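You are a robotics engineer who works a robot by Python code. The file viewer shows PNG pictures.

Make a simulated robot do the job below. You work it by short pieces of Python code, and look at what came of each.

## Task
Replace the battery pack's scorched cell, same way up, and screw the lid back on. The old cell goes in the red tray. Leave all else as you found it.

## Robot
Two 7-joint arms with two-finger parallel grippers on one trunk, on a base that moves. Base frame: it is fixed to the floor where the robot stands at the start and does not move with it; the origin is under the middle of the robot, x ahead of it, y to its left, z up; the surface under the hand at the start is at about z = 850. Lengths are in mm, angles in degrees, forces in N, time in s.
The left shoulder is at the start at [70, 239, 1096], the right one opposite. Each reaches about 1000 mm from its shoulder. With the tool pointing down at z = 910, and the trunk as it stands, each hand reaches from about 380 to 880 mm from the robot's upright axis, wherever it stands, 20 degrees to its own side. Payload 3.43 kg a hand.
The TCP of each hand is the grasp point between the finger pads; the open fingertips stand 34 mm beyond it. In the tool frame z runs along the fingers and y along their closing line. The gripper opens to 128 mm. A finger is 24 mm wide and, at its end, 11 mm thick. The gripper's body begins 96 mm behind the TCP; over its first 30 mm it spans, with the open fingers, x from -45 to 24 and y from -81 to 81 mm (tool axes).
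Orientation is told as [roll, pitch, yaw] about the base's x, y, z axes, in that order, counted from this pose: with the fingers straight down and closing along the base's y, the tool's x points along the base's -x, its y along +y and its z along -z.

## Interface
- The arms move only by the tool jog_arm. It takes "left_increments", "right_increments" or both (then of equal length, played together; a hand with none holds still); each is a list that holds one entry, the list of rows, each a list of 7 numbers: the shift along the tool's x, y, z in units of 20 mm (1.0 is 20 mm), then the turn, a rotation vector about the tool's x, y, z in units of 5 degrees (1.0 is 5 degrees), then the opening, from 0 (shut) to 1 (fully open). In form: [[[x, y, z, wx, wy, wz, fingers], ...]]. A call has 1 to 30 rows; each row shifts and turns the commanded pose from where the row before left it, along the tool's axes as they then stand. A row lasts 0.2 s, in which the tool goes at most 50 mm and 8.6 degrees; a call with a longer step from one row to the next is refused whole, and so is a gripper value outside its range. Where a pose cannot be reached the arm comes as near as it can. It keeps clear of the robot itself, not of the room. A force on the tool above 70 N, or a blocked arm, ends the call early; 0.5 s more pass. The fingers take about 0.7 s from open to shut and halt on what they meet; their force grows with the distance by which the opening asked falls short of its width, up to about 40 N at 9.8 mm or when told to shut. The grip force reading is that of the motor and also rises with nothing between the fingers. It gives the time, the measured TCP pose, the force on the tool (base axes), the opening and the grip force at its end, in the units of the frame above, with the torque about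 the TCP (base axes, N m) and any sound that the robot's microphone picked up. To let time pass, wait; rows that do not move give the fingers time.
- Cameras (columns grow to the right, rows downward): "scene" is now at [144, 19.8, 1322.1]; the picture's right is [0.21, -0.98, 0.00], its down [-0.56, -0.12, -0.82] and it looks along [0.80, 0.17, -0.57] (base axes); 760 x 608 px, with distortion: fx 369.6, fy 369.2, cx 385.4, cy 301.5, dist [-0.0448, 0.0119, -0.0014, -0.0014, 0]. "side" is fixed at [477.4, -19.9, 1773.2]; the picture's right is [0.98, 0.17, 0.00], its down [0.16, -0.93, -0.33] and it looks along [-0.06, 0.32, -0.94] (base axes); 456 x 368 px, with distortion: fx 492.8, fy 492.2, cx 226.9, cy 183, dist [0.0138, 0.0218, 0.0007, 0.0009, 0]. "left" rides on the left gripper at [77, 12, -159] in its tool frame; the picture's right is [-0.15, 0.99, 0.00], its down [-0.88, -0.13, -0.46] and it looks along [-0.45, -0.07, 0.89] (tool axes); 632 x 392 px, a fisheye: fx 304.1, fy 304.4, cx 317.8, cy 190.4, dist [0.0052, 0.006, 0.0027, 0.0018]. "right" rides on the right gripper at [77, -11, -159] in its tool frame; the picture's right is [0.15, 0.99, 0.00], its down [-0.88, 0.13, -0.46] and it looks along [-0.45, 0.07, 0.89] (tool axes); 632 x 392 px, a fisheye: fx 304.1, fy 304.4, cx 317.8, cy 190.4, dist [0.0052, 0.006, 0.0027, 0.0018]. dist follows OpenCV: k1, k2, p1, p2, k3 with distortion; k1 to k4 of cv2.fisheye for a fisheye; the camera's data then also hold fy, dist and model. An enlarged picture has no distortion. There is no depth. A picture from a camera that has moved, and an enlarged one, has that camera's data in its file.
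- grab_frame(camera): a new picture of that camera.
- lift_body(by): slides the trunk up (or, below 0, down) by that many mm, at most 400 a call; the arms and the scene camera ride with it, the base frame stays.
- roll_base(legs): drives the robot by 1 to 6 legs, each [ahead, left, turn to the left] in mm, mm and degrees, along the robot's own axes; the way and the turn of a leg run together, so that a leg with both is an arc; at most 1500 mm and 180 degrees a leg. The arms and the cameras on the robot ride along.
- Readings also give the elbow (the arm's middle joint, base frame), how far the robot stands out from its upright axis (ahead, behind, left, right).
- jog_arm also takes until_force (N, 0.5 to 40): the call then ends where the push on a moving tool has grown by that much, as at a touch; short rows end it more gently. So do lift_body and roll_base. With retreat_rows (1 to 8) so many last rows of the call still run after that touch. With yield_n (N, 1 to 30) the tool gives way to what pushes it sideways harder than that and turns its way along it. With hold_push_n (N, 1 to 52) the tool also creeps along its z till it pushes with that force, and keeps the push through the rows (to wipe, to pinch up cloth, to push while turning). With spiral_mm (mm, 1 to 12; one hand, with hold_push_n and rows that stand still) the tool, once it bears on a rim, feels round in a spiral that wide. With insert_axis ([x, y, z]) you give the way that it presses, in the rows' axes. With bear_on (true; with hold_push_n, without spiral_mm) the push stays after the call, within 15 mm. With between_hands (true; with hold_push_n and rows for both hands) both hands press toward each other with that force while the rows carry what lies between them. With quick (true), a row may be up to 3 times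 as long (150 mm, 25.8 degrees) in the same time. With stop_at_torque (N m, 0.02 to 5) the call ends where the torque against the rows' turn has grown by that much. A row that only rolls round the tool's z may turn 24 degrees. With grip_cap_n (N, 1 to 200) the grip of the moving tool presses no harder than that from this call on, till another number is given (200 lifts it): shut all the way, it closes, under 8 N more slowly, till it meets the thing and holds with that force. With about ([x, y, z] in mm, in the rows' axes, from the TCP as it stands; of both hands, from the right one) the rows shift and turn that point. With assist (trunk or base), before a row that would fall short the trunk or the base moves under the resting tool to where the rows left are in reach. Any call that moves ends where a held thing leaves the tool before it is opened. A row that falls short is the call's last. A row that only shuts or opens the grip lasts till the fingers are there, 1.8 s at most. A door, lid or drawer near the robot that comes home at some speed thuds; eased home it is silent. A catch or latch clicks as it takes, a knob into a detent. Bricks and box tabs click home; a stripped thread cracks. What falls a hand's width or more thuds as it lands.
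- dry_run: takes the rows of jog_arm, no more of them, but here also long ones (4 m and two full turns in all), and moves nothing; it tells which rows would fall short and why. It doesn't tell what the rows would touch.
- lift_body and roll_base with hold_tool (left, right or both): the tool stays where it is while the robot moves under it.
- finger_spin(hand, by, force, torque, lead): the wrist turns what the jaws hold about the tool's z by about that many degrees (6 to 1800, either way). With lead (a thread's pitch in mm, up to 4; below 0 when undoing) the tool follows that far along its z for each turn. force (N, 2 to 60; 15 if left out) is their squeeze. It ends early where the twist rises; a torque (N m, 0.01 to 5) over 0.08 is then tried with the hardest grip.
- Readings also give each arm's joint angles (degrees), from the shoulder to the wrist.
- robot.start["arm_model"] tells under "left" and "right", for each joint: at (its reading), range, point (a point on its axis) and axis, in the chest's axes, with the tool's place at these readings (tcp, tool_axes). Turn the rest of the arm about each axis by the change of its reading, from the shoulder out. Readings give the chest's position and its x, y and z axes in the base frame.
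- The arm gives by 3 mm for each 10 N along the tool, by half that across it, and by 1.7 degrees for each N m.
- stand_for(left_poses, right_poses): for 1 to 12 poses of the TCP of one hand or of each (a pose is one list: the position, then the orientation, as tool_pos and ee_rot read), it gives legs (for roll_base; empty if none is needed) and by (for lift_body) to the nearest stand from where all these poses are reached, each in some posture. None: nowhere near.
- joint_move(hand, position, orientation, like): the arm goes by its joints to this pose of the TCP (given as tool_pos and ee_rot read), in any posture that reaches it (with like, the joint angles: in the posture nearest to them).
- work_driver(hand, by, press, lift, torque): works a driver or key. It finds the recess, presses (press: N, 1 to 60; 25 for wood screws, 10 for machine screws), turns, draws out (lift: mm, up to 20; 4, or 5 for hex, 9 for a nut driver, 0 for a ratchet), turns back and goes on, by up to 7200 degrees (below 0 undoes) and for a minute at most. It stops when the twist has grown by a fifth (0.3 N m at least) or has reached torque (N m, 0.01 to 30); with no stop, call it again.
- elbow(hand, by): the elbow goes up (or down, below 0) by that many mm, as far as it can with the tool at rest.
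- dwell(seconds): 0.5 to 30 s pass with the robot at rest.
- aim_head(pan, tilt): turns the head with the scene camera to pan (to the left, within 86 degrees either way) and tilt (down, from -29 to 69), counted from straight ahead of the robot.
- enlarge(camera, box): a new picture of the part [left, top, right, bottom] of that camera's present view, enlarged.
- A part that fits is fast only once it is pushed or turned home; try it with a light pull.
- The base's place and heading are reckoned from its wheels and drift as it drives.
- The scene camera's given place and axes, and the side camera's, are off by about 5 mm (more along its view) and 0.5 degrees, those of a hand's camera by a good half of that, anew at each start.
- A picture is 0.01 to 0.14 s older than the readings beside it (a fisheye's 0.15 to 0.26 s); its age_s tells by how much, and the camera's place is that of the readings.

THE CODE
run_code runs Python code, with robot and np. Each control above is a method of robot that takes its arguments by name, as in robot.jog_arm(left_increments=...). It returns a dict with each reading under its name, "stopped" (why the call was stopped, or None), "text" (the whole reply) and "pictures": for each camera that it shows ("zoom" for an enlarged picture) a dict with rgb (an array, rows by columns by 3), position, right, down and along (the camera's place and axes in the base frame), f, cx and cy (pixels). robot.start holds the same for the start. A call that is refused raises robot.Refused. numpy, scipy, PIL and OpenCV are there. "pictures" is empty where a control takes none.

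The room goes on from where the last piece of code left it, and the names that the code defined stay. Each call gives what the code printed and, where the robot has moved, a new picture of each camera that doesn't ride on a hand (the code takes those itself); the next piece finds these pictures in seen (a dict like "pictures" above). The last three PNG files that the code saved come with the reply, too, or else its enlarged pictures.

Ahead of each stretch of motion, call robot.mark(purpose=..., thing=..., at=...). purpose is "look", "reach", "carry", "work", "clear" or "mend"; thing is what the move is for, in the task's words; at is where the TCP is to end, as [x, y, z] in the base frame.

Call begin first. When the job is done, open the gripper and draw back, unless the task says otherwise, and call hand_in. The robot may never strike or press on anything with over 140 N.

Request:
begin()

```text
The code runs in /workdir/runs/start0.
clock: 0.0
left_tool_pos: [484.3, 360.1, 1089.3]
left_ee_rot: [0.0, -0.1, 0.1]
left_ft_force: [-0.2, 0.1, -0.2]
left_moment: [0.0, 0.0, 0.02]
left_grip_width: 127.9
left_grip_force: 0.0
left_joint angles: [-19.8, 132.6, 30.6, 112.6, 128.4, -79.0, 37.8]
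left_elbow: [197.4, 542.6, 1372.7]
right_tool_pos: [508.9, -118.3, 1112.5]
right_ee_rot: [0.0, 0.0, 0.0]
right_ft_force: [-0.2, 0.6, 0.4]
right_moment: [0.02, 0.0, -0.04]
right_grip_width: 128.2
right_grip_force: 0.1
right_joint angles: [109.0, 30.2, -74.2, 106.2, -66.1, 108.7, -97.7]
right_elbow: [434.3, -426.9, 1229.1]
trunk travel left (down, up): [-576.0, 364.0]
robot x, y, heading: [-1.4, 1.5, 0.1]
stands out: [553.0, 299.0, 633.0, 502.0]
chest position: [3.7, 0.1, 1096.1]
chest axes: [[1.0, 0.0, -0.0035], [0.0, 1.0, -0.0008], [0.0035, 0.0008, 1.0]]
head pan, tilt: [11.9, 34.6]
at 0 s; pictures: scene, side
```

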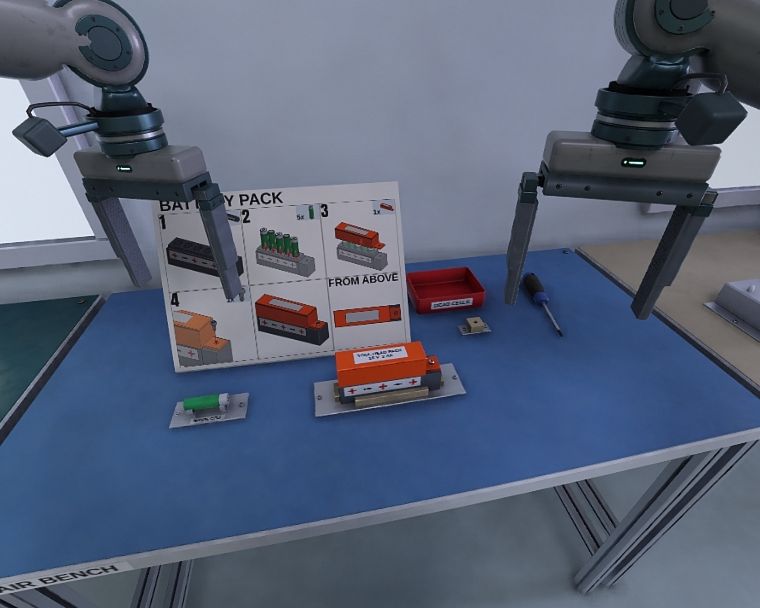

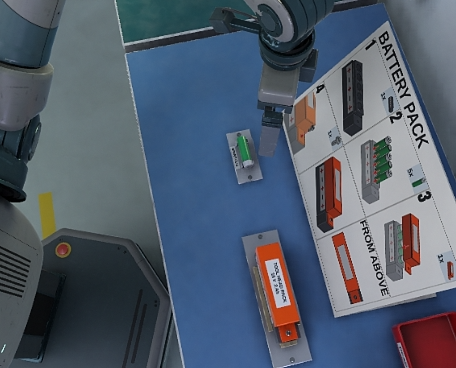

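```python
from PIL import Image
import cv2, json
def save(p,name):
    Image.fromarray(p['rgb']).save(name)
def zoom(cam,box,name=None):
    r=robot.enlarge(camera=cam,box=box)
    p=r['pictures']['zoom']
    if name: save(p,name)
    return p
z1=zoom('scene',[150,170,420,386],'a.png')
z2=zoom('scene',[305,320,475,440],'b.png')
z3=zoom('side',[270,10,456,330],'c.png')
print({k:v for k,v in z1.items() if k!='rgb'}, z1['rgb'].shape)
print(robot.start.keys())
print(robot.start['arm_model'])
```

```text
{'position': array([ 144. ,   19.8, 1322.1]), 'right': array([ 0.2063, -0.9785,  0.    ]), 'down': array([-0.558 , -0.1176, -0.8214]), 'along': array([ 0.8038,  0.1694, -0.5703]), 'f': 1018.9, 'cx': 661.9, 'cy': 368.7, 'age_s': 0.045} (607, 760, 3)
dict_keys(['stopped', 'text', 'clock', 'left_tool_pos', 'left_ee_rot', 'left_ft_force', 'left_moment', 'left_grip_width', 'left_grip_force', 'left_joint angles', 'left_elbow', 'right_tool_pos', 'right_ee_rot', 'right_ft_force', 'right_moment', 'right_grip_width', 'right_grip_force', 'right_joint angles', 'right_elbow', 'trunk travel left (down, up)', 'robot x, y, heading', 'stands out', 'chest position', 'chest axes', 'head pan, tilt', 'pictures', 'arm_model'])
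{'left': {'at': [-19.83, 132.61, 30.64, 112.56, 128.39, -79.03, 37.8], 'range': [[-66.0, 170.0], [-23.0, 147.0], [-147.0, 147.0], [2.0, 144.0], [-164.0, 164.0], [-115.0, 115.0], [-172.0, 172.0]], 'point': [[66.1, 162.5, 0.7], [66.1, 238.6, 0.8], [95.3, 333.1, 82.8], [194.1, 542.4, 276.3], [296.4, 495.5, 276.3], [474.4, 358.0, 233.8], [474.7, 358.1, 178.8]], 'axis': [[0.0, -1.0, -0.0008], [0.9419, 0.0003, -0.3359], [-0.2274, -0.7354, -0.6383], [0.2674, 0.5831, -0.7671], [-0.7775, 0.6009, 0.1857], [-0.6122, -0.7907, -0.0049], [-0.0066, -0.001, 1.0]], 'slides': [False, False, False, False, False, False, False], 'tcp': [476.0, 358.2, -2.2], 'tool_axes': [[-1.0, -0.0009, -0.0066], [-0.0009, 1.0, 0.001], [0.0066, 0.001, -1.0]]}, 'right': {'at': [108.97, 30.24, -74.18, 106.2, -66.13, 108.67, -97.73], 'range': [[-66.0, 170.0], [-23.0, 147.0], [-147.0, 147.0], [2.0, 144.0], [-164.0, 164.0], [-115.0, 115.0], [-172.0, 172.0]], 'point': [[66.1, -164.1, 0.5], [66.1, -240.3, 0.4], [171.0, -305.0, 36.8], [427.7, -429.0, 135.4], [470.2, -336.2, 182.7], [499.0, -121.4, 256.3], [499.4, -121.3, 201.3]], 'axis': [[0.0, -1.0, -0.0008], [0.3284, 0.0007, -0.9445], [0.816, -0.5039, 0.2833], [-0.4456, -0.2361, 0.8635], [0.1259, 0.9385, 0.3216], [-0.9908, 0.1349, -0.0058], [0.006, 0.0008, -1.0]], 'slides': [False, False, False, False, False, False, False], 'tcp': [500.4, -121.2, 20.3], 'tool_axes': [[-1.0, 0.0004, -0.006], [0.0004, 1.0, 0.0008], [0.006, 0.0008, -1.0]]}}
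at 0 s; pictures: a.png, b.png, c.png
```

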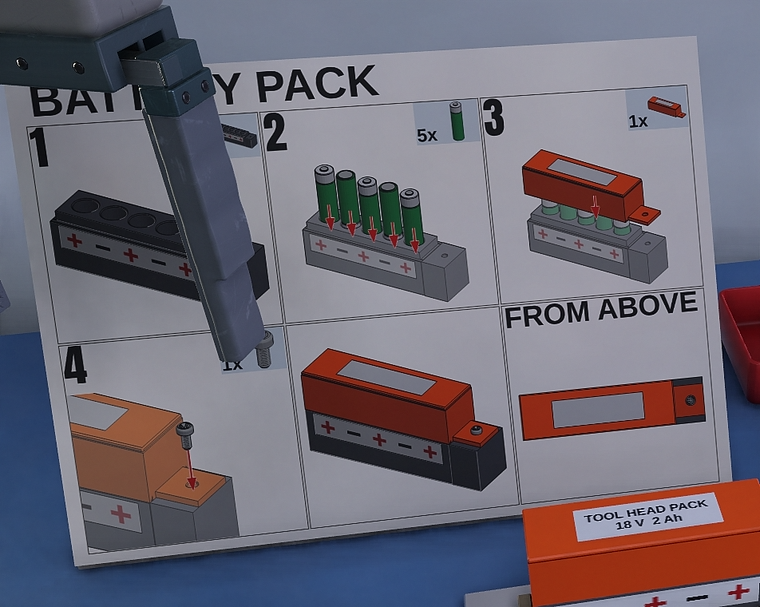

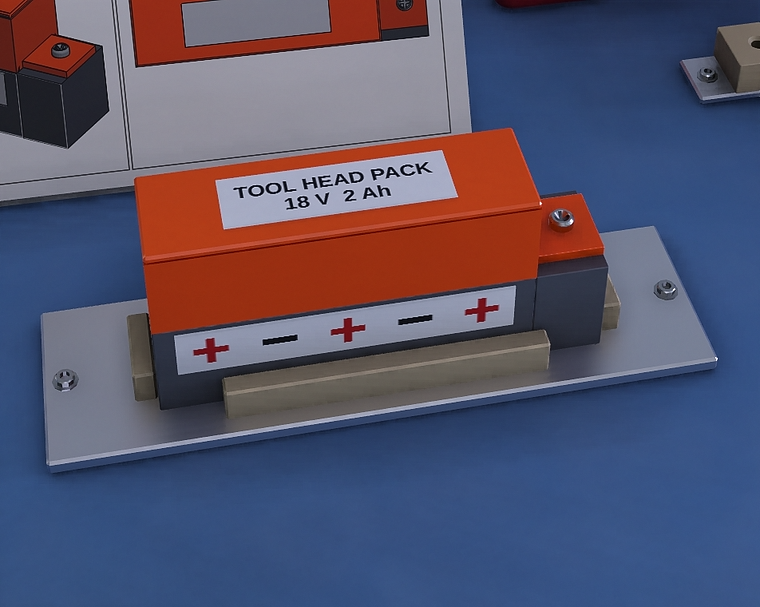

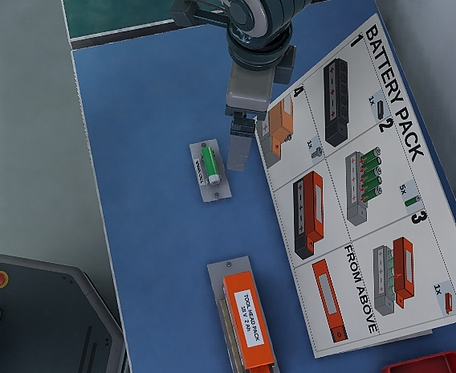

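```python
z4=zoom('scene',[490,260,590,345],'a.png')
z5=zoom('scene',[400,255,510,345],'b.png')
z6=zoom('scene',[160,370,260,445],'c.png')
```

```text
at 0 s; pictures: a.png, b.png, c.png
```

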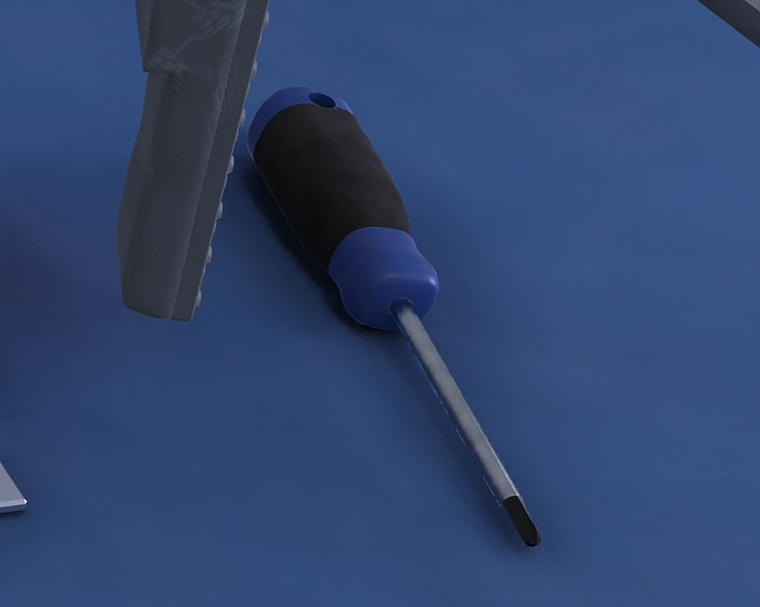

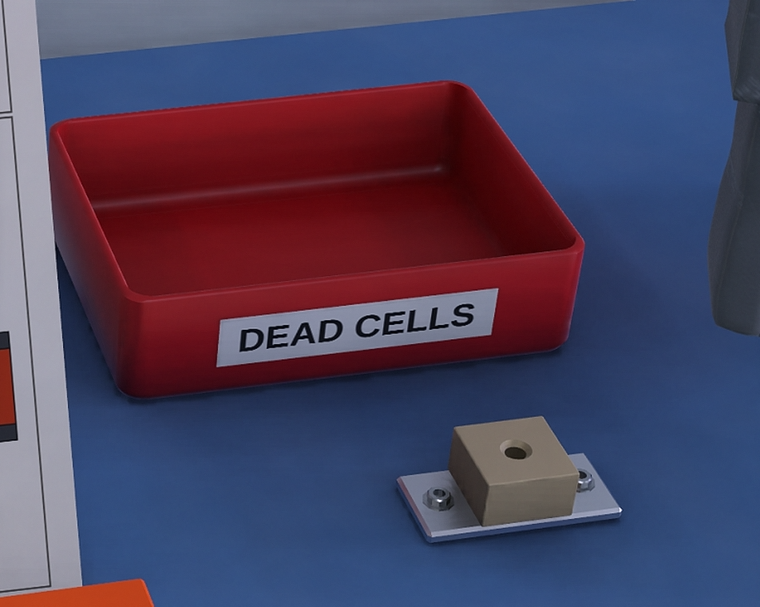

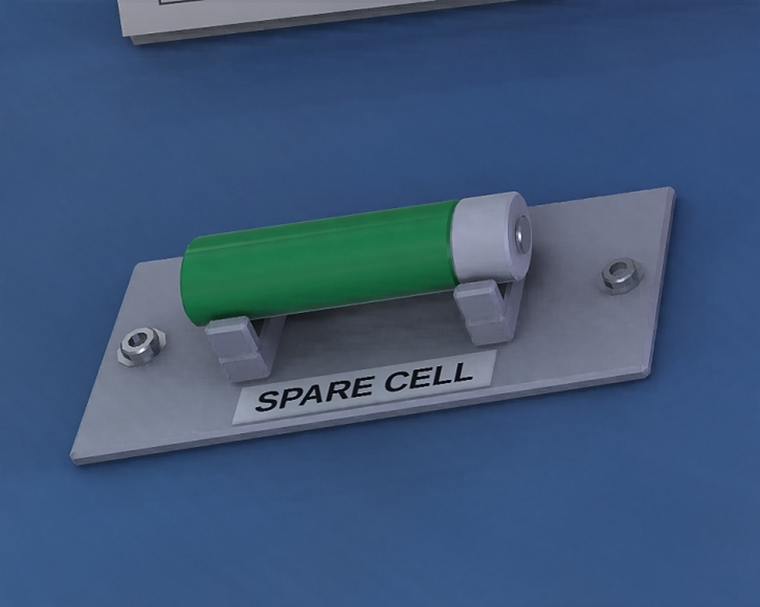

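```python
def grab(cam,name=None):
    r=robot.grab_frame(camera=cam)
    p=r['pictures'][cam]
    if name: save(p,name)
    return p
L0=grab('left','a.png'); R0=grab('right','b.png')
z7=zoom('side',[232,220,332,368],'c.png')
S0=grab('scene'); D0=grab('side')
for p in (L0,R0,S0,D0,z7): print({k:v for k,v in p.items() if k!='rgb'})
```

```text
{'position': array([ 407.5,  372.2, 1248.1]), 'right': array([ 1.457e-01,  9.894e-01, -7.000e-04]), 'down': array([ 0.8807, -0.1294,  0.4556]), 'along': array([ 0.4507, -0.067 , -0.8902]), 'f': 304.1, 'cx': 317.8, 'cy': 190.4, 'fy': 304.4, 'dist': array([0.0052, 0.006 , 0.0027, 0.0018]), 'model': 'fisheye', 'age_s': 0.214}
{'position': array([ 430.4, -131.2, 1272.1]), 'right': array([-0.1463,  0.9893, -0.0017]), 'down': array([0.8809, 0.1311, 0.4549]), 'along': array([ 0.4502,  0.065 , -0.8906]), 'f': 304.1, 'cx': 317.8, 'cy': 190.4, 'fy': 304.4, 'dist': array([0.0052, 0.006 , 0.0027, 0.0018]), 'model': 'fisheye', 'age_s': 0.22}
{'position': array([ 144. ,   19.8, 1322.1]), 'right': array([ 0.2063, -0.9785,  0.    ]), 'down': array([-0.558 , -0.1176, -0.8214]), 'along': array([ 0.8038,  0.1694, -0.5703]), 'f': 369.6, 'cx': 385.4, 'cy': 301.5, 'fy': 369.2, 'dist': array([-0.0448,  0.0119, -0.0014, -0.0014,  0.    ]), 'model': 'radial', 'age_s': 0.045}
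{'position': array([ 477.4,  -19.9, 1773.2]), 'right': array([0.9847, 0.1742, 0.    ]), 'down': array([ 0.1645, -0.9296, -0.3299]), 'along': array([-0.0575,  0.3248, -0.944 ]), 'f': 492.8, 'cx': 226.9, 'cy': 183.0, 'fy': 492.2, 'dist': array([0.0138, 0.0218, 0.0007, 0.0009, 0.    ]), 'model': 'radial', 'age_s': 0.055}
{'position': array([ 477.4,  -19.9, 1773.2]), 'right': array([0.9847, 0.1742, 0.    ]), 'down': array([ 0.1645, -0.9296, -0.3299]), 'along': array([-0.0575,  0.3248, -0.944 ]), 'f': 1243.5, 'cx': 89.3, 'cy': -93.5, 'age_s': 0.055}
at 0 s; pictures: a.png, b.png, c.png
```

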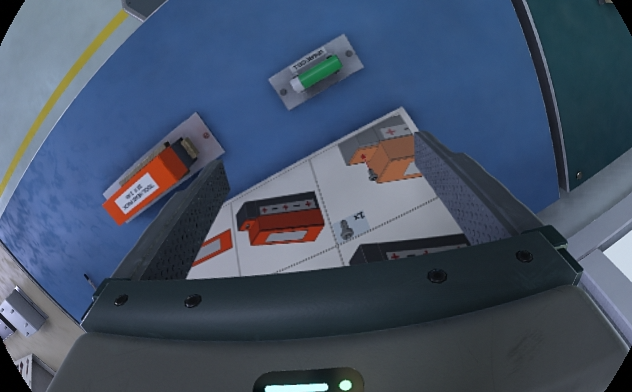

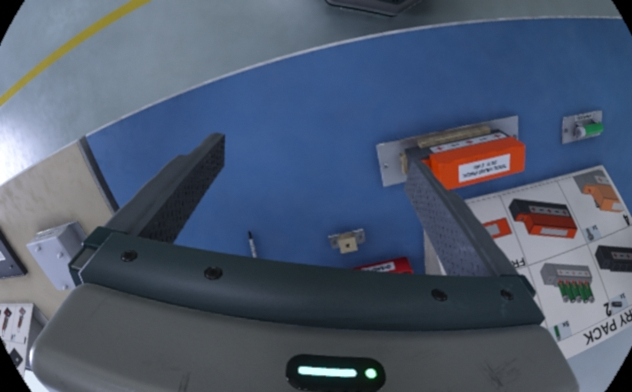

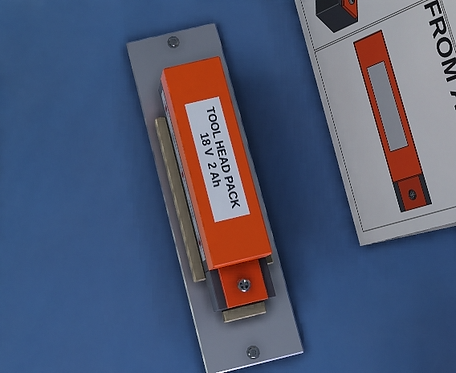

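```python
from scipy.spatial.transform import Rotation as Rot
np.set_printoptions(precision=2,suppress=True,linewidth=160)
def ray(p,u,v):
    f=p['f']; fy=p.get('fy',f)
    if 'dist' in p:
        K=np.array([[f,0,p['cx']],[0,fy,p['cy']],[0,0,1.]])
        pt=np.array([[[u,v]]],float)
        if p['model']=='fisheye': x,y=cv2.fisheye.undistortPoints(pt,K,np.array(p['dist'],float))[0,0]
        else: x,y=cv2.undistortPoints(pt,K,np.array(p['dist'],float))[0,0]
    else: x,y=(u-p['cx'])/f,(v-p['cy'])/fy
    d=p['along']+x*p['right']+y*p['down']
    return np.array(p['position'],float),d/np.linalg.norm(d)
def proj(p,X):
    d=np.array(X,float)-p['position']
    c=np.array([d@p['right'],d@p['down'],d@p['along']])
    f=p['f']; fy=p.get('fy',f)
    K=np.array([[f,0,p['cx']],[0,fy,p['cy']],[0,0,1.]])
    if 'dist' in p:
        if p['model']=='fisheye': return cv2.fisheye.projectPoints(c.reshape(1,1,3),np.zeros(3),np.zeros(3),K,np.array(p['dist'],float))[0][0,0]
        return cv2.projectPoints(c.reshape(1,1,3),np.zeros(3),np.zeros(3),K,np.array(p['dist'],float))[0][0,0]
    return np.array([f*c[0]/c[2]+p['cx'],fy*c[1]/c[2]+p['cy']])
def onz(p,u,v,z):
    o,d=ray(p,u,v); return o+d*(z-o[2])/d[2]
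def tri(*obs):
    A=np.zeros((3,3));b=np.zeros(3);rs=[]
    for p,u,v in obs:
        o,d=ray(p,u,v);M=np.eye(3)-np.outer(d,d);A+=M;b+=M@o;rs.append((o,M))
    X=np.linalg.solve(A,b)
    return X,np.array([np.linalg.norm(M@(X-o)) for o,M in rs])
zs=zoom('scene',[380,325,480,405],'a.png')
zd=zoom('side',[250,305,326,366],'b.png')
zc=zoom('side',[205,125,281,186],'c.png')
print('screw',tri((z2,561,217),(z7,244,285)))
print('plate corners',tri((z2,41,314),(z7,215,24)),tri((z2,48,466),(z7,127,43)),tri((z2,655,227),(z7,303,352)))
print('lid top',tri((z2,136,179),(z7,220,56)),tri((z2,144,260),(z7,164,68)),tri((z2,512,128),(z7,272,255)),tri((z2,541,203),(z7,209,269)))
```

```text
screw (array([572.08,  34.52, 914.44]), array([2.19, 2.19]))
plate corners (array([530.39, 218.54, 868.3 ]), array([2.19, 2.19])) (array([468.17, 192.84, 866.55]), array([1.81, 1.81])) (array([622.97,   0.3 , 867.95]), array([1.72, 1.72]))
lid top (array([532.77, 177.42, 941.07]), array([1.59, 1.59])) (array([496.51, 162.6 , 941.6 ]), array([1.71, 1.71])) (array([584.3 ,  54.72, 941.85]), array([2.53, 2.53])) (array([545.33,  39.47, 944.81]), array([3.16, 3.16]))
at 0 s; pictures: a.png, b.png, c.png
```

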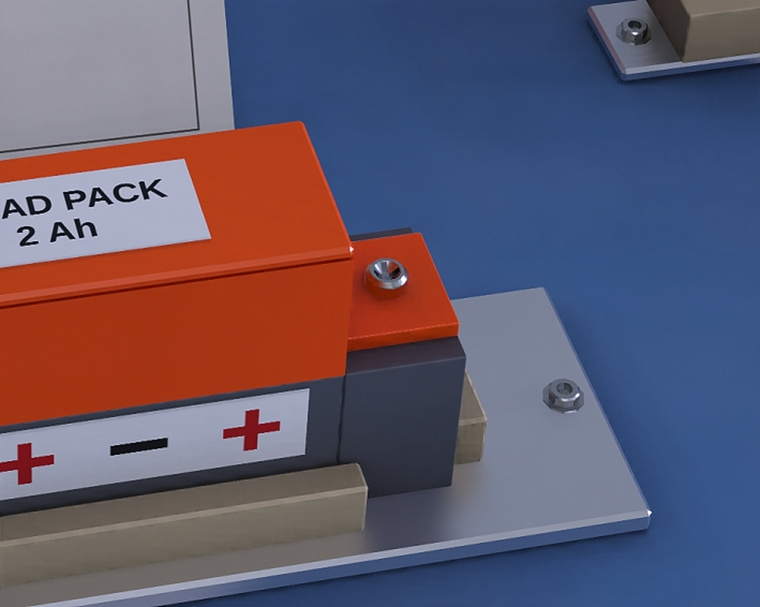

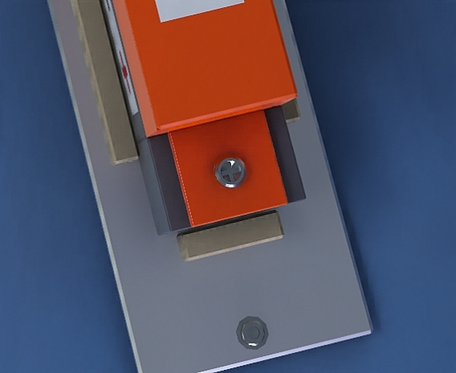

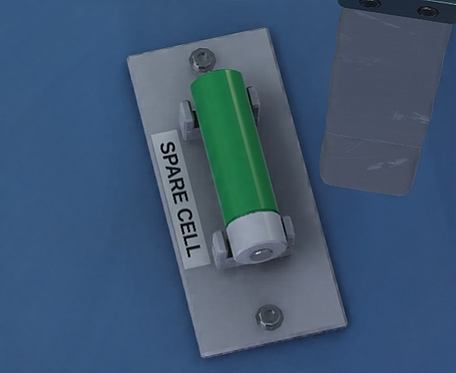

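```python
zr1=zoom('right',[370,100,535,205],'a.png')
zr2=zoom('right',[235,195,385,290],'b.png')
zr3=zoom('right',[540,95,630,155],'c.png')
for p in (zr1,zr2,zr3): print({k:v for k,v in p.items() if k!='rgb'})
```

```text
{'position': array([ 430.4, -131.2, 1272.1]), 'right': array([-0.15,  0.99, -0.  ]), 'down': array([0.88, 0.13, 0.45]), 'along': array([ 0.45,  0.07, -0.89]), 'f': 877.6, 'cx': -152.3, 'cy': 453.2, 'age_s': 0.22}
{'position': array([ 430.4, -131.2, 1272.1]), 'right': array([-0.15,  0.99, -0.  ]), 'down': array([0.88, 0.13, 0.45]), 'along': array([ 0.45,  0.07, -0.89]), 'f': 1210.1, 'cx': 350.1, 'cy': 96.1, 'age_s': 0.22}
{'position': array([ 430.4, -131.2, 1272.1]), 'right': array([-0.15,  0.99, -0.  ]), 'down': array([0.88, 0.13, 0.45]), 'along': array([ 0.45,  0.07, -0.89]), 'f': 806.5, 'cx': -721.5, 'cy': 580.0, 'age_s': 0.22}
at 0 s; pictures: a.png, b.png, c.png
```

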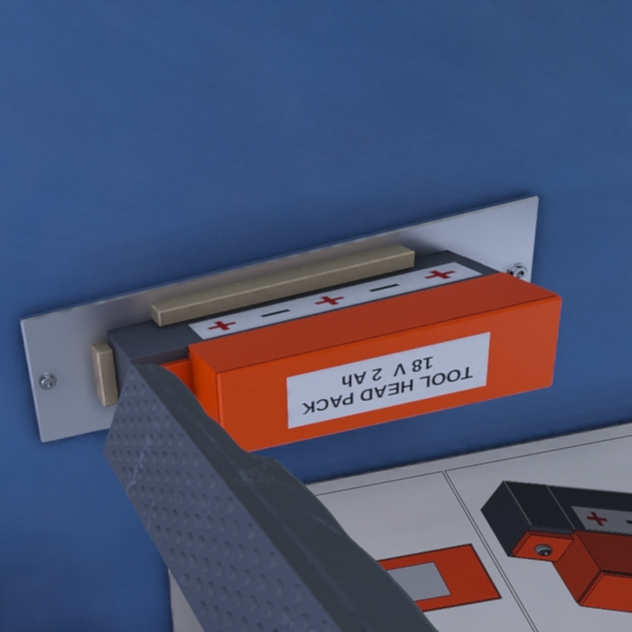

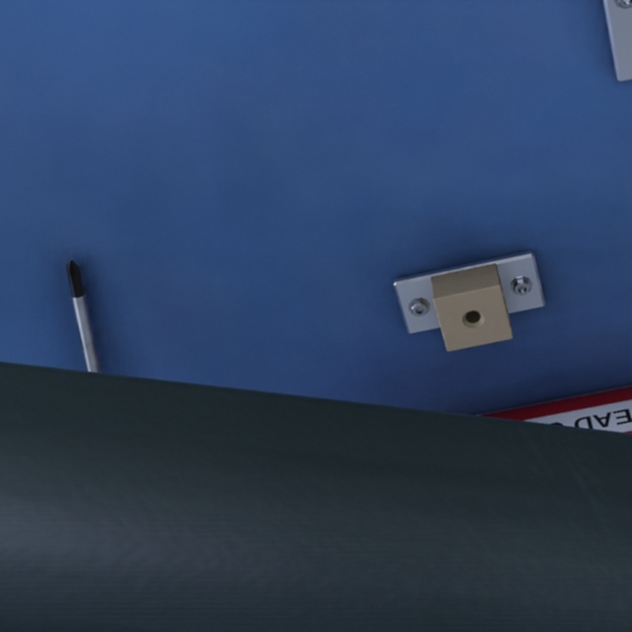

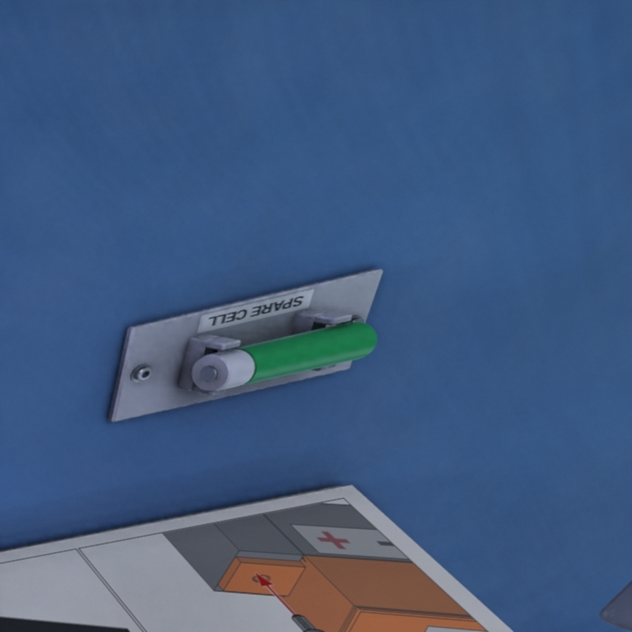

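```python
zl1=zoom('left',[90,100,240,235],'a.png')
zl2=zoom('left',[255,25,380,115],'b.png')
zl3=zoom('left',[50,235,130,300],'c.png')
for p in (zl1,zl2,zl3): print({k:v for k,v in p.items() if k!='rgb'})
```

```text
{'position': array([ 407.5,  372.2, 1248.1]), 'right': array([ 0.15,  0.99, -0.  ]), 'down': array([ 0.88, -0.13,  0.46]), 'along': array([ 0.45, -0.07, -0.89]), 'f': 908.0, 'cx': 869.6, 'cy': 405.7, 'age_s': 0.214}
{'position': array([ 407.5,  372.2, 1248.1]), 'right': array([ 0.15,  0.99, -0.  ]), 'down': array([ 0.88, -0.13,  0.46]), 'along': array([ 0.45, -0.07, -0.89]), 'f': 1364.1, 'cx': 317.3, 'cy': 905.8, 'age_s': 0.214}
{'position': array([ 407.5,  372.2, 1248.1]), 'right': array([ 0.15,  0.99, -0.  ]), 'down': array([ 0.88, -0.13,  0.46]), 'along': array([ 0.45, -0.07, -0.89]), 'f': 1141.7, 'cx': 1446.5, 'cy': -76.4, 'age_s': 0.214}
at 0 s; pictures: a.png, b.png, c.png
```

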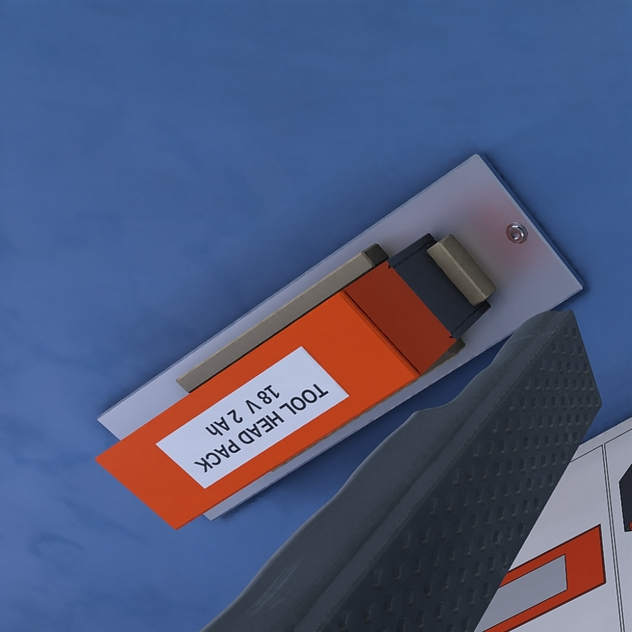

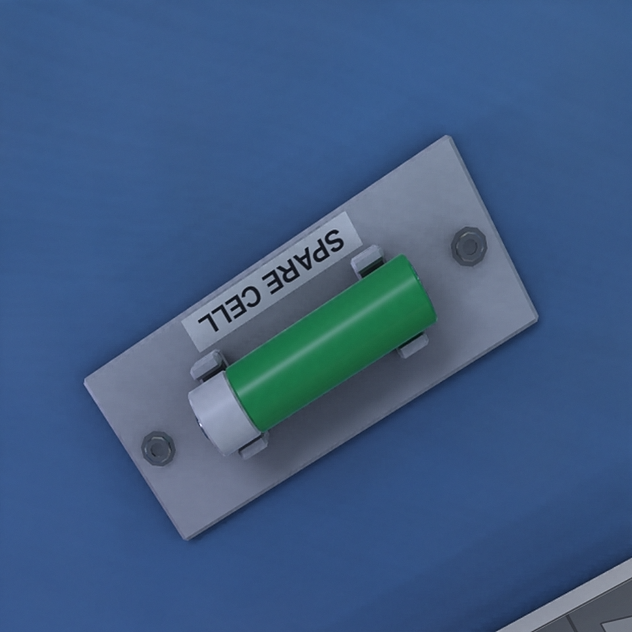

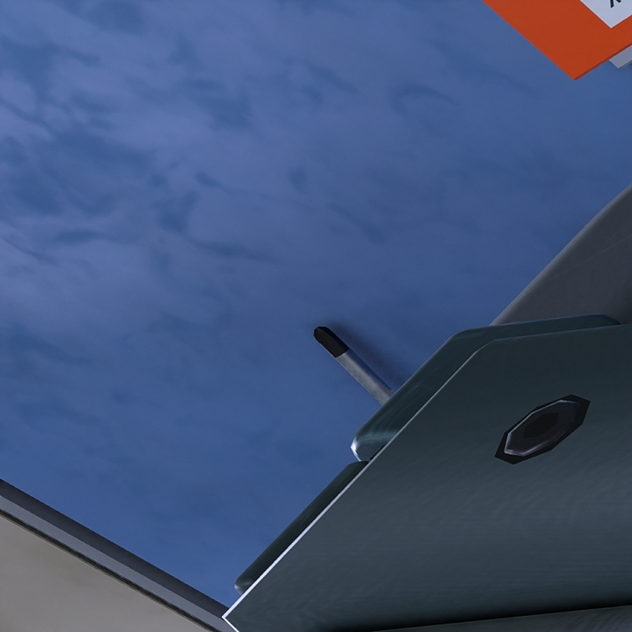

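```python
from scipy.optimize import least_squares
obs={ # name: [(camkey,pic,u,v)]
'A':[('s',z2,41,314),('d',z7,215,24),('l',zl1,583,288)],
'B':[('s',z2,48,466),('d',z7,127,43),('r',zr1,538,196),('l',zl1,477,154)],
'C':[('s',z2,655,227),('d',z7,303,352),('r',zr1,42,442),('l',zl1,211,520)],
'D':[('s',z2,717,358),('r',zr1,21,321),('l',zl1,97,418)],
'E':[('s',z2,136,179),('d',z7,220,56),('r',zr1,553,385),('l',zl1,419,376)],
'F':[('s',z2,144,260),('d',z7,164,68),('r',zr1,561,296),('l',zl1,345,291)],
'G':[('s',z2,512,128),('d',z7,272,255),('l',zl1,177,529)],
'H':[('s',z2,541,203),('d',z7,209,269),('r',zr1,217,373),('l',zl1,96,459)],
'lfl':[('s',z2,216,180),('d',z7,219,97),('r',zr1,486,385),('l',zl1,349,396)],
'lnl':[('s',z2,224,228),('d',z7,185,104),('r',zr1,490,332),('l',zl1,303,347)],
'lfr':[('s',z2,443,150),('d',z7,249,213),('r',zr1,288,428),('l',zl1,205,488)],
'lnr':[('s',z2,458,197),('d',z7,213,221),('r',zr1,287,377),('l',zl1,157,444)],
'sfl':[('s',z6,136,263),('d',zc,267,28),('l',zl2,538,319)],
'snl':[('s',z6,71,457),('d',zc,127,56),('r',zr3,382,269),('l',zl2,448,135)],
'sfr':[('s',z6,673,187),('d',zc,346,324),('r',zr3,110,421),('l',zl2,187,540)],
'snr':[('s',z6,649,372),('d',zc,201,356),('r',zr3,129,327),('l',zl2,84,381)],
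'plus':[('s',z6,523,235),('d',zc,261,255),('r',zr3,209,374)],
'hole':[('s',z5,516,450),('r',zr2,473,319)],
'hfl':[('s',z5,397,478),('r',zr2,545,305)],
'hnl':[('s',z5,428,537),('r',zr2,533,253)],
'hnr':[('s',z5,621,511),('r',zr2,395,283)],
'hfr':[('s',z5,585,454),('r',zr2,410,333)],
'tip':[('s',z4,536,545),('r',zr2,72,261),('l',zl3,316,329)],
'screw':[('s',zs,387,271),('d',zd,230,173)],
}
def corr(p,c):
    # c: shift (cam axes), rotvec (cam axes)
    M=np.array([p['right'],p['down'],p['along']]).T
    u_,_,vt=np.linalg.svd(M); M=u_@vt
    M2=M@Rot.from_rotvec(c[3:6]).as_matrix()
    q=dict(p); q['position']=p['position']+M@c[:3]; q['right'],q['down'],q['along']=M2.T
    return q
keys=['s','d','l','r']
sig={'s':[3,3,5]+[np.radians(.35)]*3,'d':[3,3,5]+[np.radians(.35)]*3,'l':[1.7,1.7,2.8]+[np.radians(.2)]*3,'r':[1.7,1.7,2.8]+[np.radians(.2)]*3}
def BA(obs,extra=None):
    names=list(obs)
    X0=np.array([tri(*[o[1:] for o in obs[n]])[0] for n in names])
    def res(x):
        cs={k:x[6*i:6*i+6] for i,k in enumerate(keys)}
        X=dict(zip(names,x[24:].reshape(-1,3))); r=[]
        for n in names:
            for k,p,u,v in obs[n]:
                r+=list((proj(corr(p,cs[k]),X[n])-[u,v])/max(1.0,p['f']/1500))
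        for k in keys: r+=list(cs[k]/sig[k])
        if extra: r+=extra(X,cs)
        return np.array(r)
    s=least_squares(res,np.r_[np.zeros(24),X0.ravel()],loss='soft_l1',f_scale=2,x_scale='jac')
    return {k:s.x[6*i:6*i+6] for i,k in enumerate(keys)},dict(zip(names,s.x[24:].reshape(-1,3))),s
def ex(X,cs):
    r=[]
    for g in (['A','B','C','D'],['sfl','snl','sfr','snr','hfl','hnl','hnr','hfr'],['E','F','G','H'],['lfl','lnl','lfr','lnr']):
        z=np.array([X[n][2] for n in g]); r+=list((z-z.mean())/0.5)
    return r
CS,X,s=BA(obs,ex)
for k in keys: print(k,CS[k][:3],np.degrees(CS[k][3:]))
for n in X: print(n,X[n],[np.round(proj(corr(p,CS[k]),X[n])-[u,v],1).tolist() for k,p,u,v in obs[n]])
```

```text
s [ 0.81  2.43 -6.52] [-0.64 -0.26  0.11]
d [-0.92 -1.59 -3.7 ] [ 0.25 -0.14  0.1 ]
l [-0.94  0.03  3.78] [0.17 0.34 0.09]
r [ 1.07  1.24 -0.54] [-0.04 -0.06  0.08]
A [527.44 225.22 854.73] [[0.6, -0.2], [-0.3, -0.8], [0.1, -0.1]]
B [463.31 198.18 854.64] [[0.2, -1.1], [-1.3, 0.2], [-0.1, -0.2], [0.3, -0.3]]
C [620.99   1.53 854.84] [[0.1, -0.2], [-0.5, 1.2], [0.5, -0.5], [0.5, 0.4]]
D [557.44 -25.13 854.97] [[0.5, 0.9], [0.6, 0.2], [0.2, 0.7]]
E [529.22 182.27 931.22] [[-1.3, -1.1], [-1.3, 0.0], [-1.8, -0.4], [0.1, -0.1]]
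F [493.08 167.44 930.59] [[-1.0, 0.3], [-0.3, 0.1], [-0.0, 0.5], [-0.7, 0.5]]
G [581.87  57.41 930.92] [[0.6, 0.4], [-0.4, -1.2], [0.1, 0.6]]
H [545.02  42.26 931.1 ] [[1.5, 1.9], [3.8, -1.8], [0.7, 1.0], [-0.4, -0.6]]
lfl [532.8  153.83 932.69] [[0.3, -0.6], [-0.7, -0.3], [-0.4, -0.4], [0.5, -0.1]]
lnl [510.94 144.85 932.54] [[-0.0, -0.1], [-0.3, 0.1], [-0.1, 0.3], [0.0, -0.2]]
lfr [563.84  79.81 932.48] [[-0.2, -0.2], [0.1, 1.2], [0.4, -0.5], [0.2, 0.3]]
lnr [541.64  70.83 932.42] [[-0.1, -0.2], [1.0, 1.0], [0.5, 0.0], [-0.2, -0.6]]
sfl [442.64 427.39 852.51] [[1.0, 0.7], [0.4, -0.8], [0.2, -0.1]]
snl [396.96 408.07 852.61] [[-0.2, 0.6], [0.3, 0.5], [-0.2, -0.2], [0.2, 0.1]]
sfr [486.08 324.42 852.06] [[0.1, 0.9], [1.3, 0.2], [0.9, 0.2], [-0.3, 0.2]]
snr [440.34 304.78 851.8 ] [[-0.6, 0.1], [1.0, 0.9], [0.8, 0.7], [-0.5, -0.0]]
plus [454.28 336.82 870.98] [[-0.1, -1.1], [0.1, -1.1], [-0.5, -0.9]]
hole [730.93 -35.62 869.07] [[-0.0, -0.0], [-0.0, -0.0]]
hfl [731.55  -2.71 852.39] [[-0.4, 0.3], [-0.2, 0.1]]
hnl [706.15 -13.24 852.28] [[0.6, 0.3], [0.3, 0.2]]
hnr [729.56 -68.14 852.37] [[-0.5, 0.1], [-0.3, -0.0]]
hfr [754.66 -57.66 852.47] [[-1.5, 0.2], [-0.8, -0.1]]
tip [ 736.06 -203.61  855.48] [[-0.2, -0.9], [-0.2, 0.1], [-0.0, -0.7]]
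screw [569.47  36.48 903.32] [[-0.1, -0.0], [-0.0, 0.1]]
at 0 s; pictures: none, as the robot has not moved
```

```python
C=lambda k,p: corr(p,CS[k])
s4=C('s',z4)
for z in (860,864,868):
    print(z,'junction',onz(s4,400,308,z),'collar/black',onz(s4,370,255,z),'rear',onz(s4,297,135,z))
# plane intersection for shaft
def plane(p,a,b):
    o,d1=ray(p,*a);_,d2=ray(p,*b);n=np.cross(d1,d2);return o,n/np.linalg.norm(n)
pl=[plane(s4,(402,311),(511,499)),plane(C('r',zr2),(79,296),(93,371)),plane(C('l',zl3),(341,352),(388,396))]
N=np.array([n for o,n in pl]); d=np.linalg.svd(N)[2][-1]; d*=np.sign(d[0]); print(d,np.degrees(np.arctan2(d[1],d[0])),np.degrees(np.arcsin(d[2])))
print(z4['f'],np.linalg.norm(onz(s4,330,190,864)-s4['position']))
s5=C('s',z5)
print('tray base',onz(s5,128,397,850),onz(s5,563,348,850))
for z in (880,885,890): print(z,[onz(s5,*q,z) for q in [(133,297),(582,243),(460,82),(52,124)]])
s1=C('s',z1)
print('poster base',onz(s1,76,568,850),onz(C('s',z2),471,133,850))
print('poster top right',tri((s1,696,37),(C('d',D0),456,190)))
print('poster top left',tri((C('s',S0),152,199),(C('d',D0),388,21)))
e1=(X['A']-X['B'])+(X['C']-X['D']); e2=(X['A']-X['C'])+(X['B']-X['D'])
print(np.degrees(np.arctan2(-e2[0],e2[1])), np.degrees(np.arctan2(-(X['lfl']-X['lfr'])[0],(X['lfl']-X['lfr'])[1])),np.degrees(np.arctan2(-(X['E']-X['G'])[0],(X['E']-X['G'])[1])))
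z8=zoom('scene',[512,266,562,312],'a.png')
z9=zoom('scene',[160,290,260,375],'b.png')
z10=zoom('scene',[245,205,400,290],'c.png')
```

```text
860 junction [ 837.81 -180.29  860.  ] collar/black [ 865.85 -174.92  860.  ] rear [ 935.49 -159.84  860.  ]
864 junction [ 831.78 -178.58  864.  ] collar/black [ 859.57 -173.26  864.  ] rear [ 928.61 -158.31  864.  ]
868 junction [ 825.74 -176.87  868.  ] collar/black [ 853.29 -171.6   868.  ] rear [ 921.73 -156.78  868.  ]
[0.98 0.2  0.02] 11.63708942618201 0.9267421052649569
2595.7 905.3883825738263
tray base [758.18  82.14 850.  ] [812.72 -51.99 850.  ]
880 [array([770.28,  83.67, 880.  ]), array([829.65, -53.64, 880.  ]), array([926.22, -11.96, 880.  ]), array([868.36, 125.5 , 880.  ])]
885 [array([763.15,  82.92, 885.  ]), array([821.86, -52.84, 885.  ]), array([917.34, -11.62, 885.  ]), array([860.13, 124.28, 885.  ])]
890 [array([756.02,  82.18, 890.  ]), array([814.06, -52.03, 890.  ]), array([908.45, -11.29, 890.  ]), array([851.9 , 123.07, 890.  ])]
poster base [501.49 475.63 850.  ] [666.75  82.81 850.  ]
poster top right (array([ 731.03,  178.  , 1155.08]), array([56.98, 56.98]))
poster top left (array([ 641.77,  529.49, 1111.22]), array([1.04, 1.04]))
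22.776280150841384 22.756891953742947 22.862237598409894
at 0 s; pictures: a.png, b.png, c.png
```

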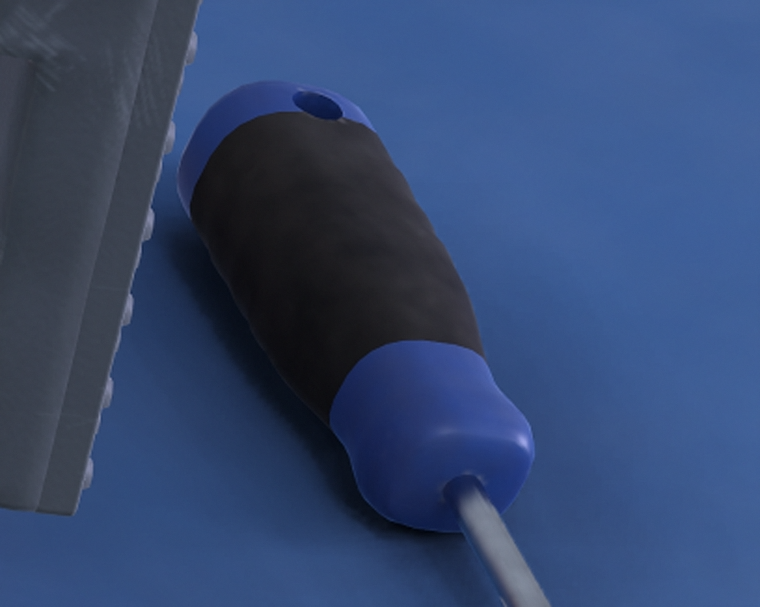

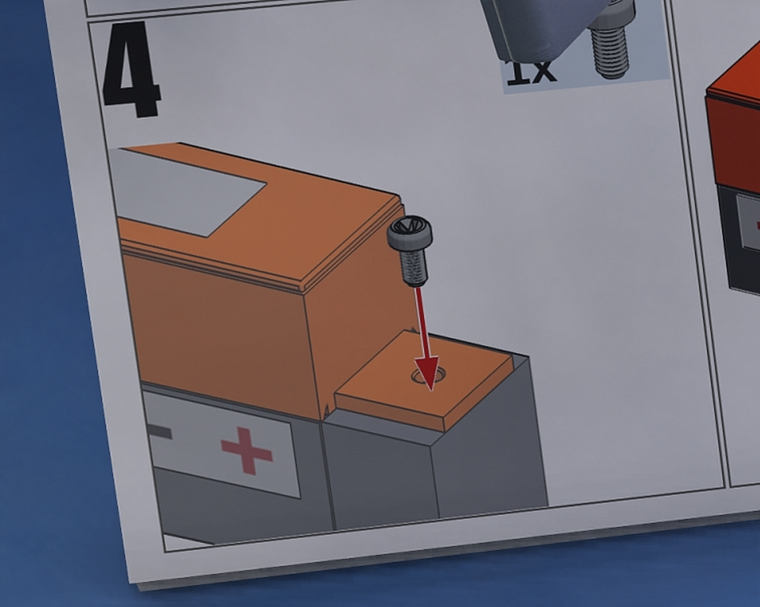

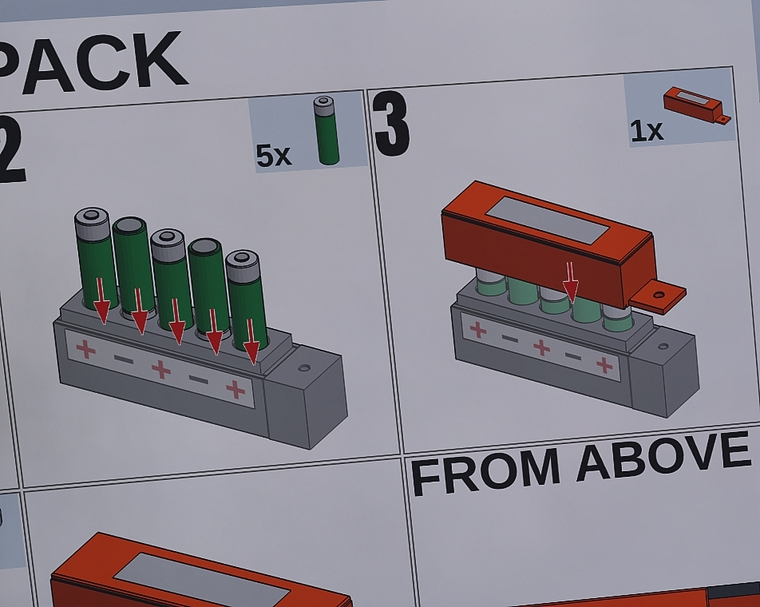

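```python
from scipy.spatial.transform import Slerp
R0_=np.diag([-1.,1,-1])
def E2R(e): return Rot.from_euler('xyz',e,degrees=True).as_matrix()@R0_
def R2E(R): return Rot.from_matrix(R@R0_).as_euler('xyz',degrees=True)
def RA(ax,deg): ax=np.array(ax,float); return Rot.from_rotvec(ax/np.linalg.norm(ax)*np.radians(deg)).as_matrix()
def DN(yaw,pitch=0): return E2R([0,pitch,yaw])
ST=dict(robot.start)
OPEN={'left':1.0,'right':1.0}
def upd(r,show=True):
    for k,v in r.items():
        if k!='pictures': ST[k]=v
    if show:
        print('stopped:',r['stopped'],'clock',r.get('clock'))
        for h in('left','right'):
            print(h,*[f"{k}={np.round(r[h+'_'+k],2).tolist()}" for k in('tool_pos','ee_rot','ft_force','moment','grip_width','grip_force','joint angles') if h+'_'+k in r])
        known=('left_','right_','clock','trunk','robot x','stands','chest','head')
        ex=[l for l in r['text'].split('\n') if not l.startswith(known)]
        if ex: print(ex)
    return r
def pose(h): return np.array(ST[h+'_tool_pos'],float),E2R(ST[h+'_ee_rot'])
def path(h,wps,vmax=42,wmax=7.5,blend=40,n=None,start=None,ease=True):
    """wps: list of (pos,R,opening or None). returns list of poses, corners rounded"""
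    p,R=start[:2] if start else pose(h); o=OPEN[h]
    P=[p];Rs=[R];O=[o]
    for w in wps:
        P.append(np.array(w[0],float) if w[0] is not None else P[-1]);Rs.append(w[1] if w[1] is not None else Rs[-1]);O.append(w[2] if len(w)>2 and w[2] is not None else O[-1])
    P=np.array(P);RR=Rot.from_matrix(np.array(Rs))
    seg=[max(np.linalg.norm(P[i+1]-P[i])/vmax,np.degrees((RR[i].inv()*RR[i+1]).magnitude())/wmax,1e-3) for i in range(len(P)-1)]
    T=np.r_[0,np.cumsum(seg)]; sl=Slerp(T,RR)
    def raw(t):
        t=min(max(t,0),T[-1]); return np.array([np.interp(t,T,P[:,k]) for k in range(3)]),sl(t)
    def at(t):
        for i in range(1,len(T)-1):
            b=min(blend/vmax,seg[i-1]/2,seg[i]/2)
            if abs(t-T[i])<b:
                s=(t-T[i]+b)/(2*b); a,ra=raw(T[i]-b+s*b); c,rc=raw(T[i]+s*b)
                return a+(c-a)*s,ra*Rot.from_rotvec((ra.inv()*rc).as_rotvec()*s)
        return raw(t)
    if n is None: n=max(1,int(np.ceil(T[-1]+(1.2 if ease and T[-1]>0.5 else 0))))
    w=np.ones(n)
    if ease and n>=3: w[0]=0.45;w[-1]=0.35
    ts=np.cumsum(w)/w.sum()*T[-1]
    out=[]
    for t in ts:
        q,r=at(t); out.append((q,r.as_matrix(),float(np.interp(t,T,O))))
    return out
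def rows(h,ps,start=None):
    p,R=start[:2] if start else pose(h); out=[]
    for q,Q,o in ps:
        out.append([*(R.T@(q-p)/20),*(np.degrees(Rot.from_matrix(R.T@Q).as_rotvec())/5),min(1,max(0,o))]); p,R=q,Q
    return [[float(x) for x in r] for r in out]
def go(left=None,right=None,dry=False,opts={},show=True,hold=0,**kw):
    W={h:w for h,w in(('left',left),('right',right)) if w}
    n=max(len(path(h,w,**kw)) for h,w in W.items()); kw=dict(kw,n=n)
    RW={h:rows(h,path(h,w,**kw)) for h,w in W.items()}
    for h in RW: RW[h]+=[[0]*6+[RW[h][-1][6]]]*hold
    n+=hold
    if dry:
        r=robot.dry_run(**{h+'_increments':[RW[h][:30]] for h in RW}); print(n,'rows:',r['text']); return r
    for i in range(0,n,30):
        r=robot.jog_arm(**{h+'_increments':[RW[h][i:i+30]] for h in RW},**opts)
        for h in RW: OPEN[h]=RW[h][i:i+30][-1][6]
        if r['stopped']: break
    return upd(r,show)
def grip(h,o,n=1,**opts):
    r=robot.jog_arm(**{h+'_increments':[[[0]*6+[o]]*n]},**opts); OPEN[h]=o; return upd(r)
def mark(p,t,at): robot.mark(purpose=p,thing=t,at=[float(x) for x in at])
BY=22.78; U=np.array([np.cos(np.radians(BY)),np.sin(np.radians(BY)),0]); V=np.array([-U[1],U[0],0]); Z=np.array([0,0,1.])
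def PL(p,R): return [float(x) for x in (*p,*R2E(R))]
go(right=[([845,-175,975],DN(14),0.55),([845,-175,887],DN(14))],dry=True)
Rr=RA(U,45)@DN(BY); Rl=RA(U,-45)@DN(BY)
print('lean right z',Rr[:,2])
tests={'drv':PL([845,-175,887],DN(14)),'hand':PL([600,-40,1040],DN(60,-89.9)),'spareR':PL([452,335,890],Rr),'spareL':PL([430,400,890],Rl),'packL':PL([530,130,940],Rl),'packR':PL([540,100,940],Rr),'packR180':PL([540,100,940],Rr@RA(Z,180)),'tray':PL([820,20,900],DN(BY))}
for k,v in tests.items(): print(k,robot.stand_for(right_poses=[v])['text'])
print(robot.stand_for(left_poses=[PL([600,-30,1180],DN(-30)),PL([570,36,1060],DN(-30))])['text'])
```

```text
13 rows: right hand would fall short: row 10, 11 (row 10: joint 7 at its end (1 is at the shoulder); short by 19.0 mm and 1.0 degrees; no clear posture reaches the last pose from here; it does with the base 100.0 mm ahead and 0.0 to the left; it does with the tool turned by [26.0, -15.0, 0.0] degrees about the base axes; with assist the robot looks for a place from which the rows are in reach)
lean right z [-0.27  0.65 -0.71]
drv legs: [[225.0, 0.0, 0.0]]
by: 0.0
hand legs: []
by: 0.0
spareR legs: []
by: 0.0
spareL legs: [[0.0, 225.0, 0.0], [0.0, 0.0, 15.0]]
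by: 0.0
packL legs: [[0.0, 75.0, 0.0]]
by: 0.0
packR legs: []
by: 0.0
packR180 legs: []
by: 0.0
tray legs: [[150.0, 150.0, 0.0]]
by: 0.0
legs: []
by: 200.0
at 0 s; pictures: scene, side
```

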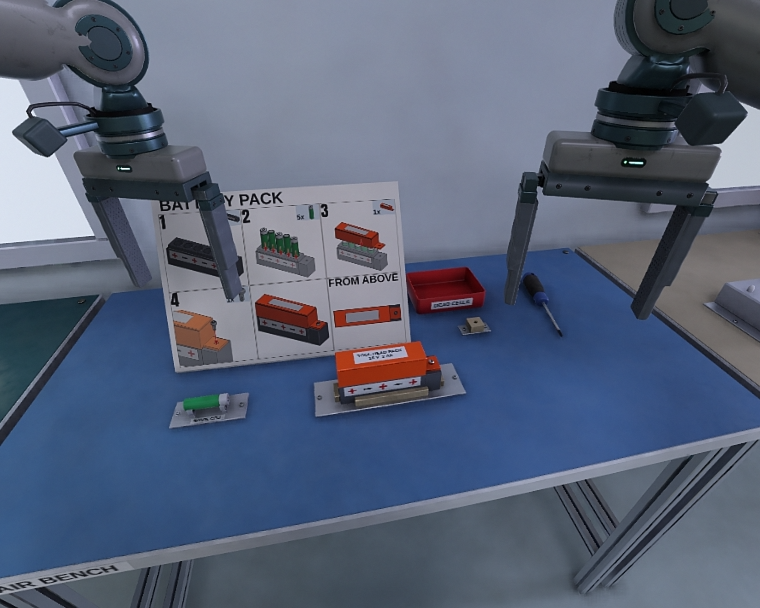

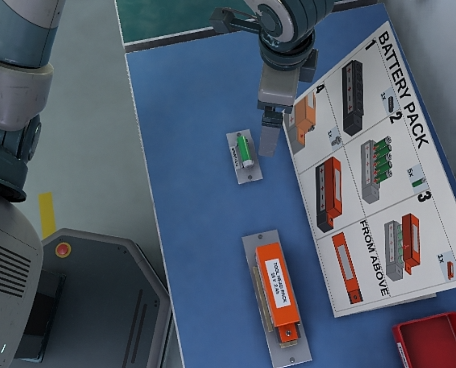

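```python
AM=robot.start['arm_model']
def rod(a,t):
    K=np.array([[0,-a[2],a[1]],[a[2],0,-a[0]],[-a[1],a[0],0]]);return np.eye(3)+np.sin(t)*K+(1-np.cos(t))*K@K
AMn={h:{k:np.array(AM[h][k],float) for k in('at','range','point','axis','tcp','tool_axes')} for h in AM}
for h in AMn: AMn[h]['axis']/=np.linalg.norm(AMn[h]['axis'],axis=1)[:,None]
def fk(h,q,ch):
    m=AMn[h]; R=ch[1].copy(); t=ch[0].copy(); pts=[];ax=[]
    for i in range(7):
        pts.append(R@m['point'][i]+t); ax.append(R@m['axis'][i])
        Ri=rod(m['axis'][i],np.radians(q[i]-m['at'][i])); t=t+R@(m['point'][i]-Ri@m['point'][i]); R=R@Ri
    return R@m['tcp']+t,R@m['tool_axes'].T,np.array(pts),np.array(ax)
def chest(): return np.array(ST['chest position'],float),np.array(ST['chest axes'],float).T
def ik(h,p,R,q0,ch,it=60,cen=0.05):
    m=AMn[h]; q=np.array(q0,float); lo,hi=m['range'].T; mid=(lo+hi)/2; hw=(hi-lo)/2
    for k in range(it):
        P,Q,pts,ax=fk(h,q,ch)
        e=np.r_[(p-P)/300,Rot.from_matrix(R@Q.T).as_rotvec()]
        J=np.r_[np.cross(ax,P-pts).T/300,ax.T]
        Ji=J.T@np.linalg.inv(J@J.T+1e-3*np.eye(6))
        g=-cen*((q-mid)/hw)**5*(k<it-8)
        dq=Ji@e+(np.eye(7)-Ji@J)@g
        dq*=min(1,0.3/np.abs(dq).max())
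        q=np.clip(q+np.degrees(dq),lo,hi)
    P,Q,pts,ax=fk(h,q,ch)
    return q,np.linalg.norm(p-P)+5*np.degrees(Rot.from_matrix(R@Q.T).magnitude()),np.minimum(q-lo,hi-q).min(),pts[3]
for h in AMn:
    P,Q,pts,ax=fk(h,ST[h+'_joint angles'],chest()); print(P,pts[3],np.linalg.norm(pts[3]-pts[1]),np.linalg.norm(pts[5]-pts[3]))
s0=C('s',S0)
for q in [(0,573),(400,495),(755,429),(108,294),(572,248)]:
    w=onz(s0,*q,850); print(w,w@U,w@V)
for n in('screw','hole','plus','tip','A','B','C','D','E','F','G','H'): print(n,X[n]@U,X[n]@V)
d0=C('d',D0)
print('base front',onz(d0,170,296,300),onz(d0,140,243,300),onz(d0,170,296,200),'chest',onz(d0,43,260,1200))
```

```text
[ 479.49  358.3  1091.8 ] [ 198.61  542.79 1371.29] 429.6279154527559 338.19878435737786
[ 503.97 -120.94 1114.84] [ 431.93 -428.52 1230.57] 429.63790552482016 338.1104745882401
[190.23 468.16 850.  ] 356.6577485056166 357.98664468969633
[373.08  50.56 850.  ] 363.553810035962 -97.83773872922006
[ 573.97 -463.12  850.  ] 349.88813229666226 -649.2313531971668
[686.04 798.56 850.  ] 941.7302725392973 470.6416970675002
[1148.8  -301.01  850.  ] 942.6386174175152 -722.3357825356203
screw 539.1798968566081 -186.85985610487316
hole 660.1240524922497 -315.85099940992075
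plus 549.2604148542533 134.652930540975
tip 599.8068754118141 -472.7300446362683
A 573.5008326238874 3.431245543245796
B 503.90113474154515 3.332934216422345
C 573.1418545889416 -239.03055860389918
D 504.22863754778774 -239.00926429177767
E 558.5197693498059 -36.856480922333795
F 519.4491582994201 -36.53970325122864
G 558.7142752739409 -172.37066306952482
H 518.8697564990293 -172.06721652488207
base front [277.72 118.66 300.  ] [154.03 257.87 300.  ] [264.26 128.03 200.  ] chest [ 242.83   49.35 1200.  ]
at 0 s; pictures: none, as the robot has not moved
```

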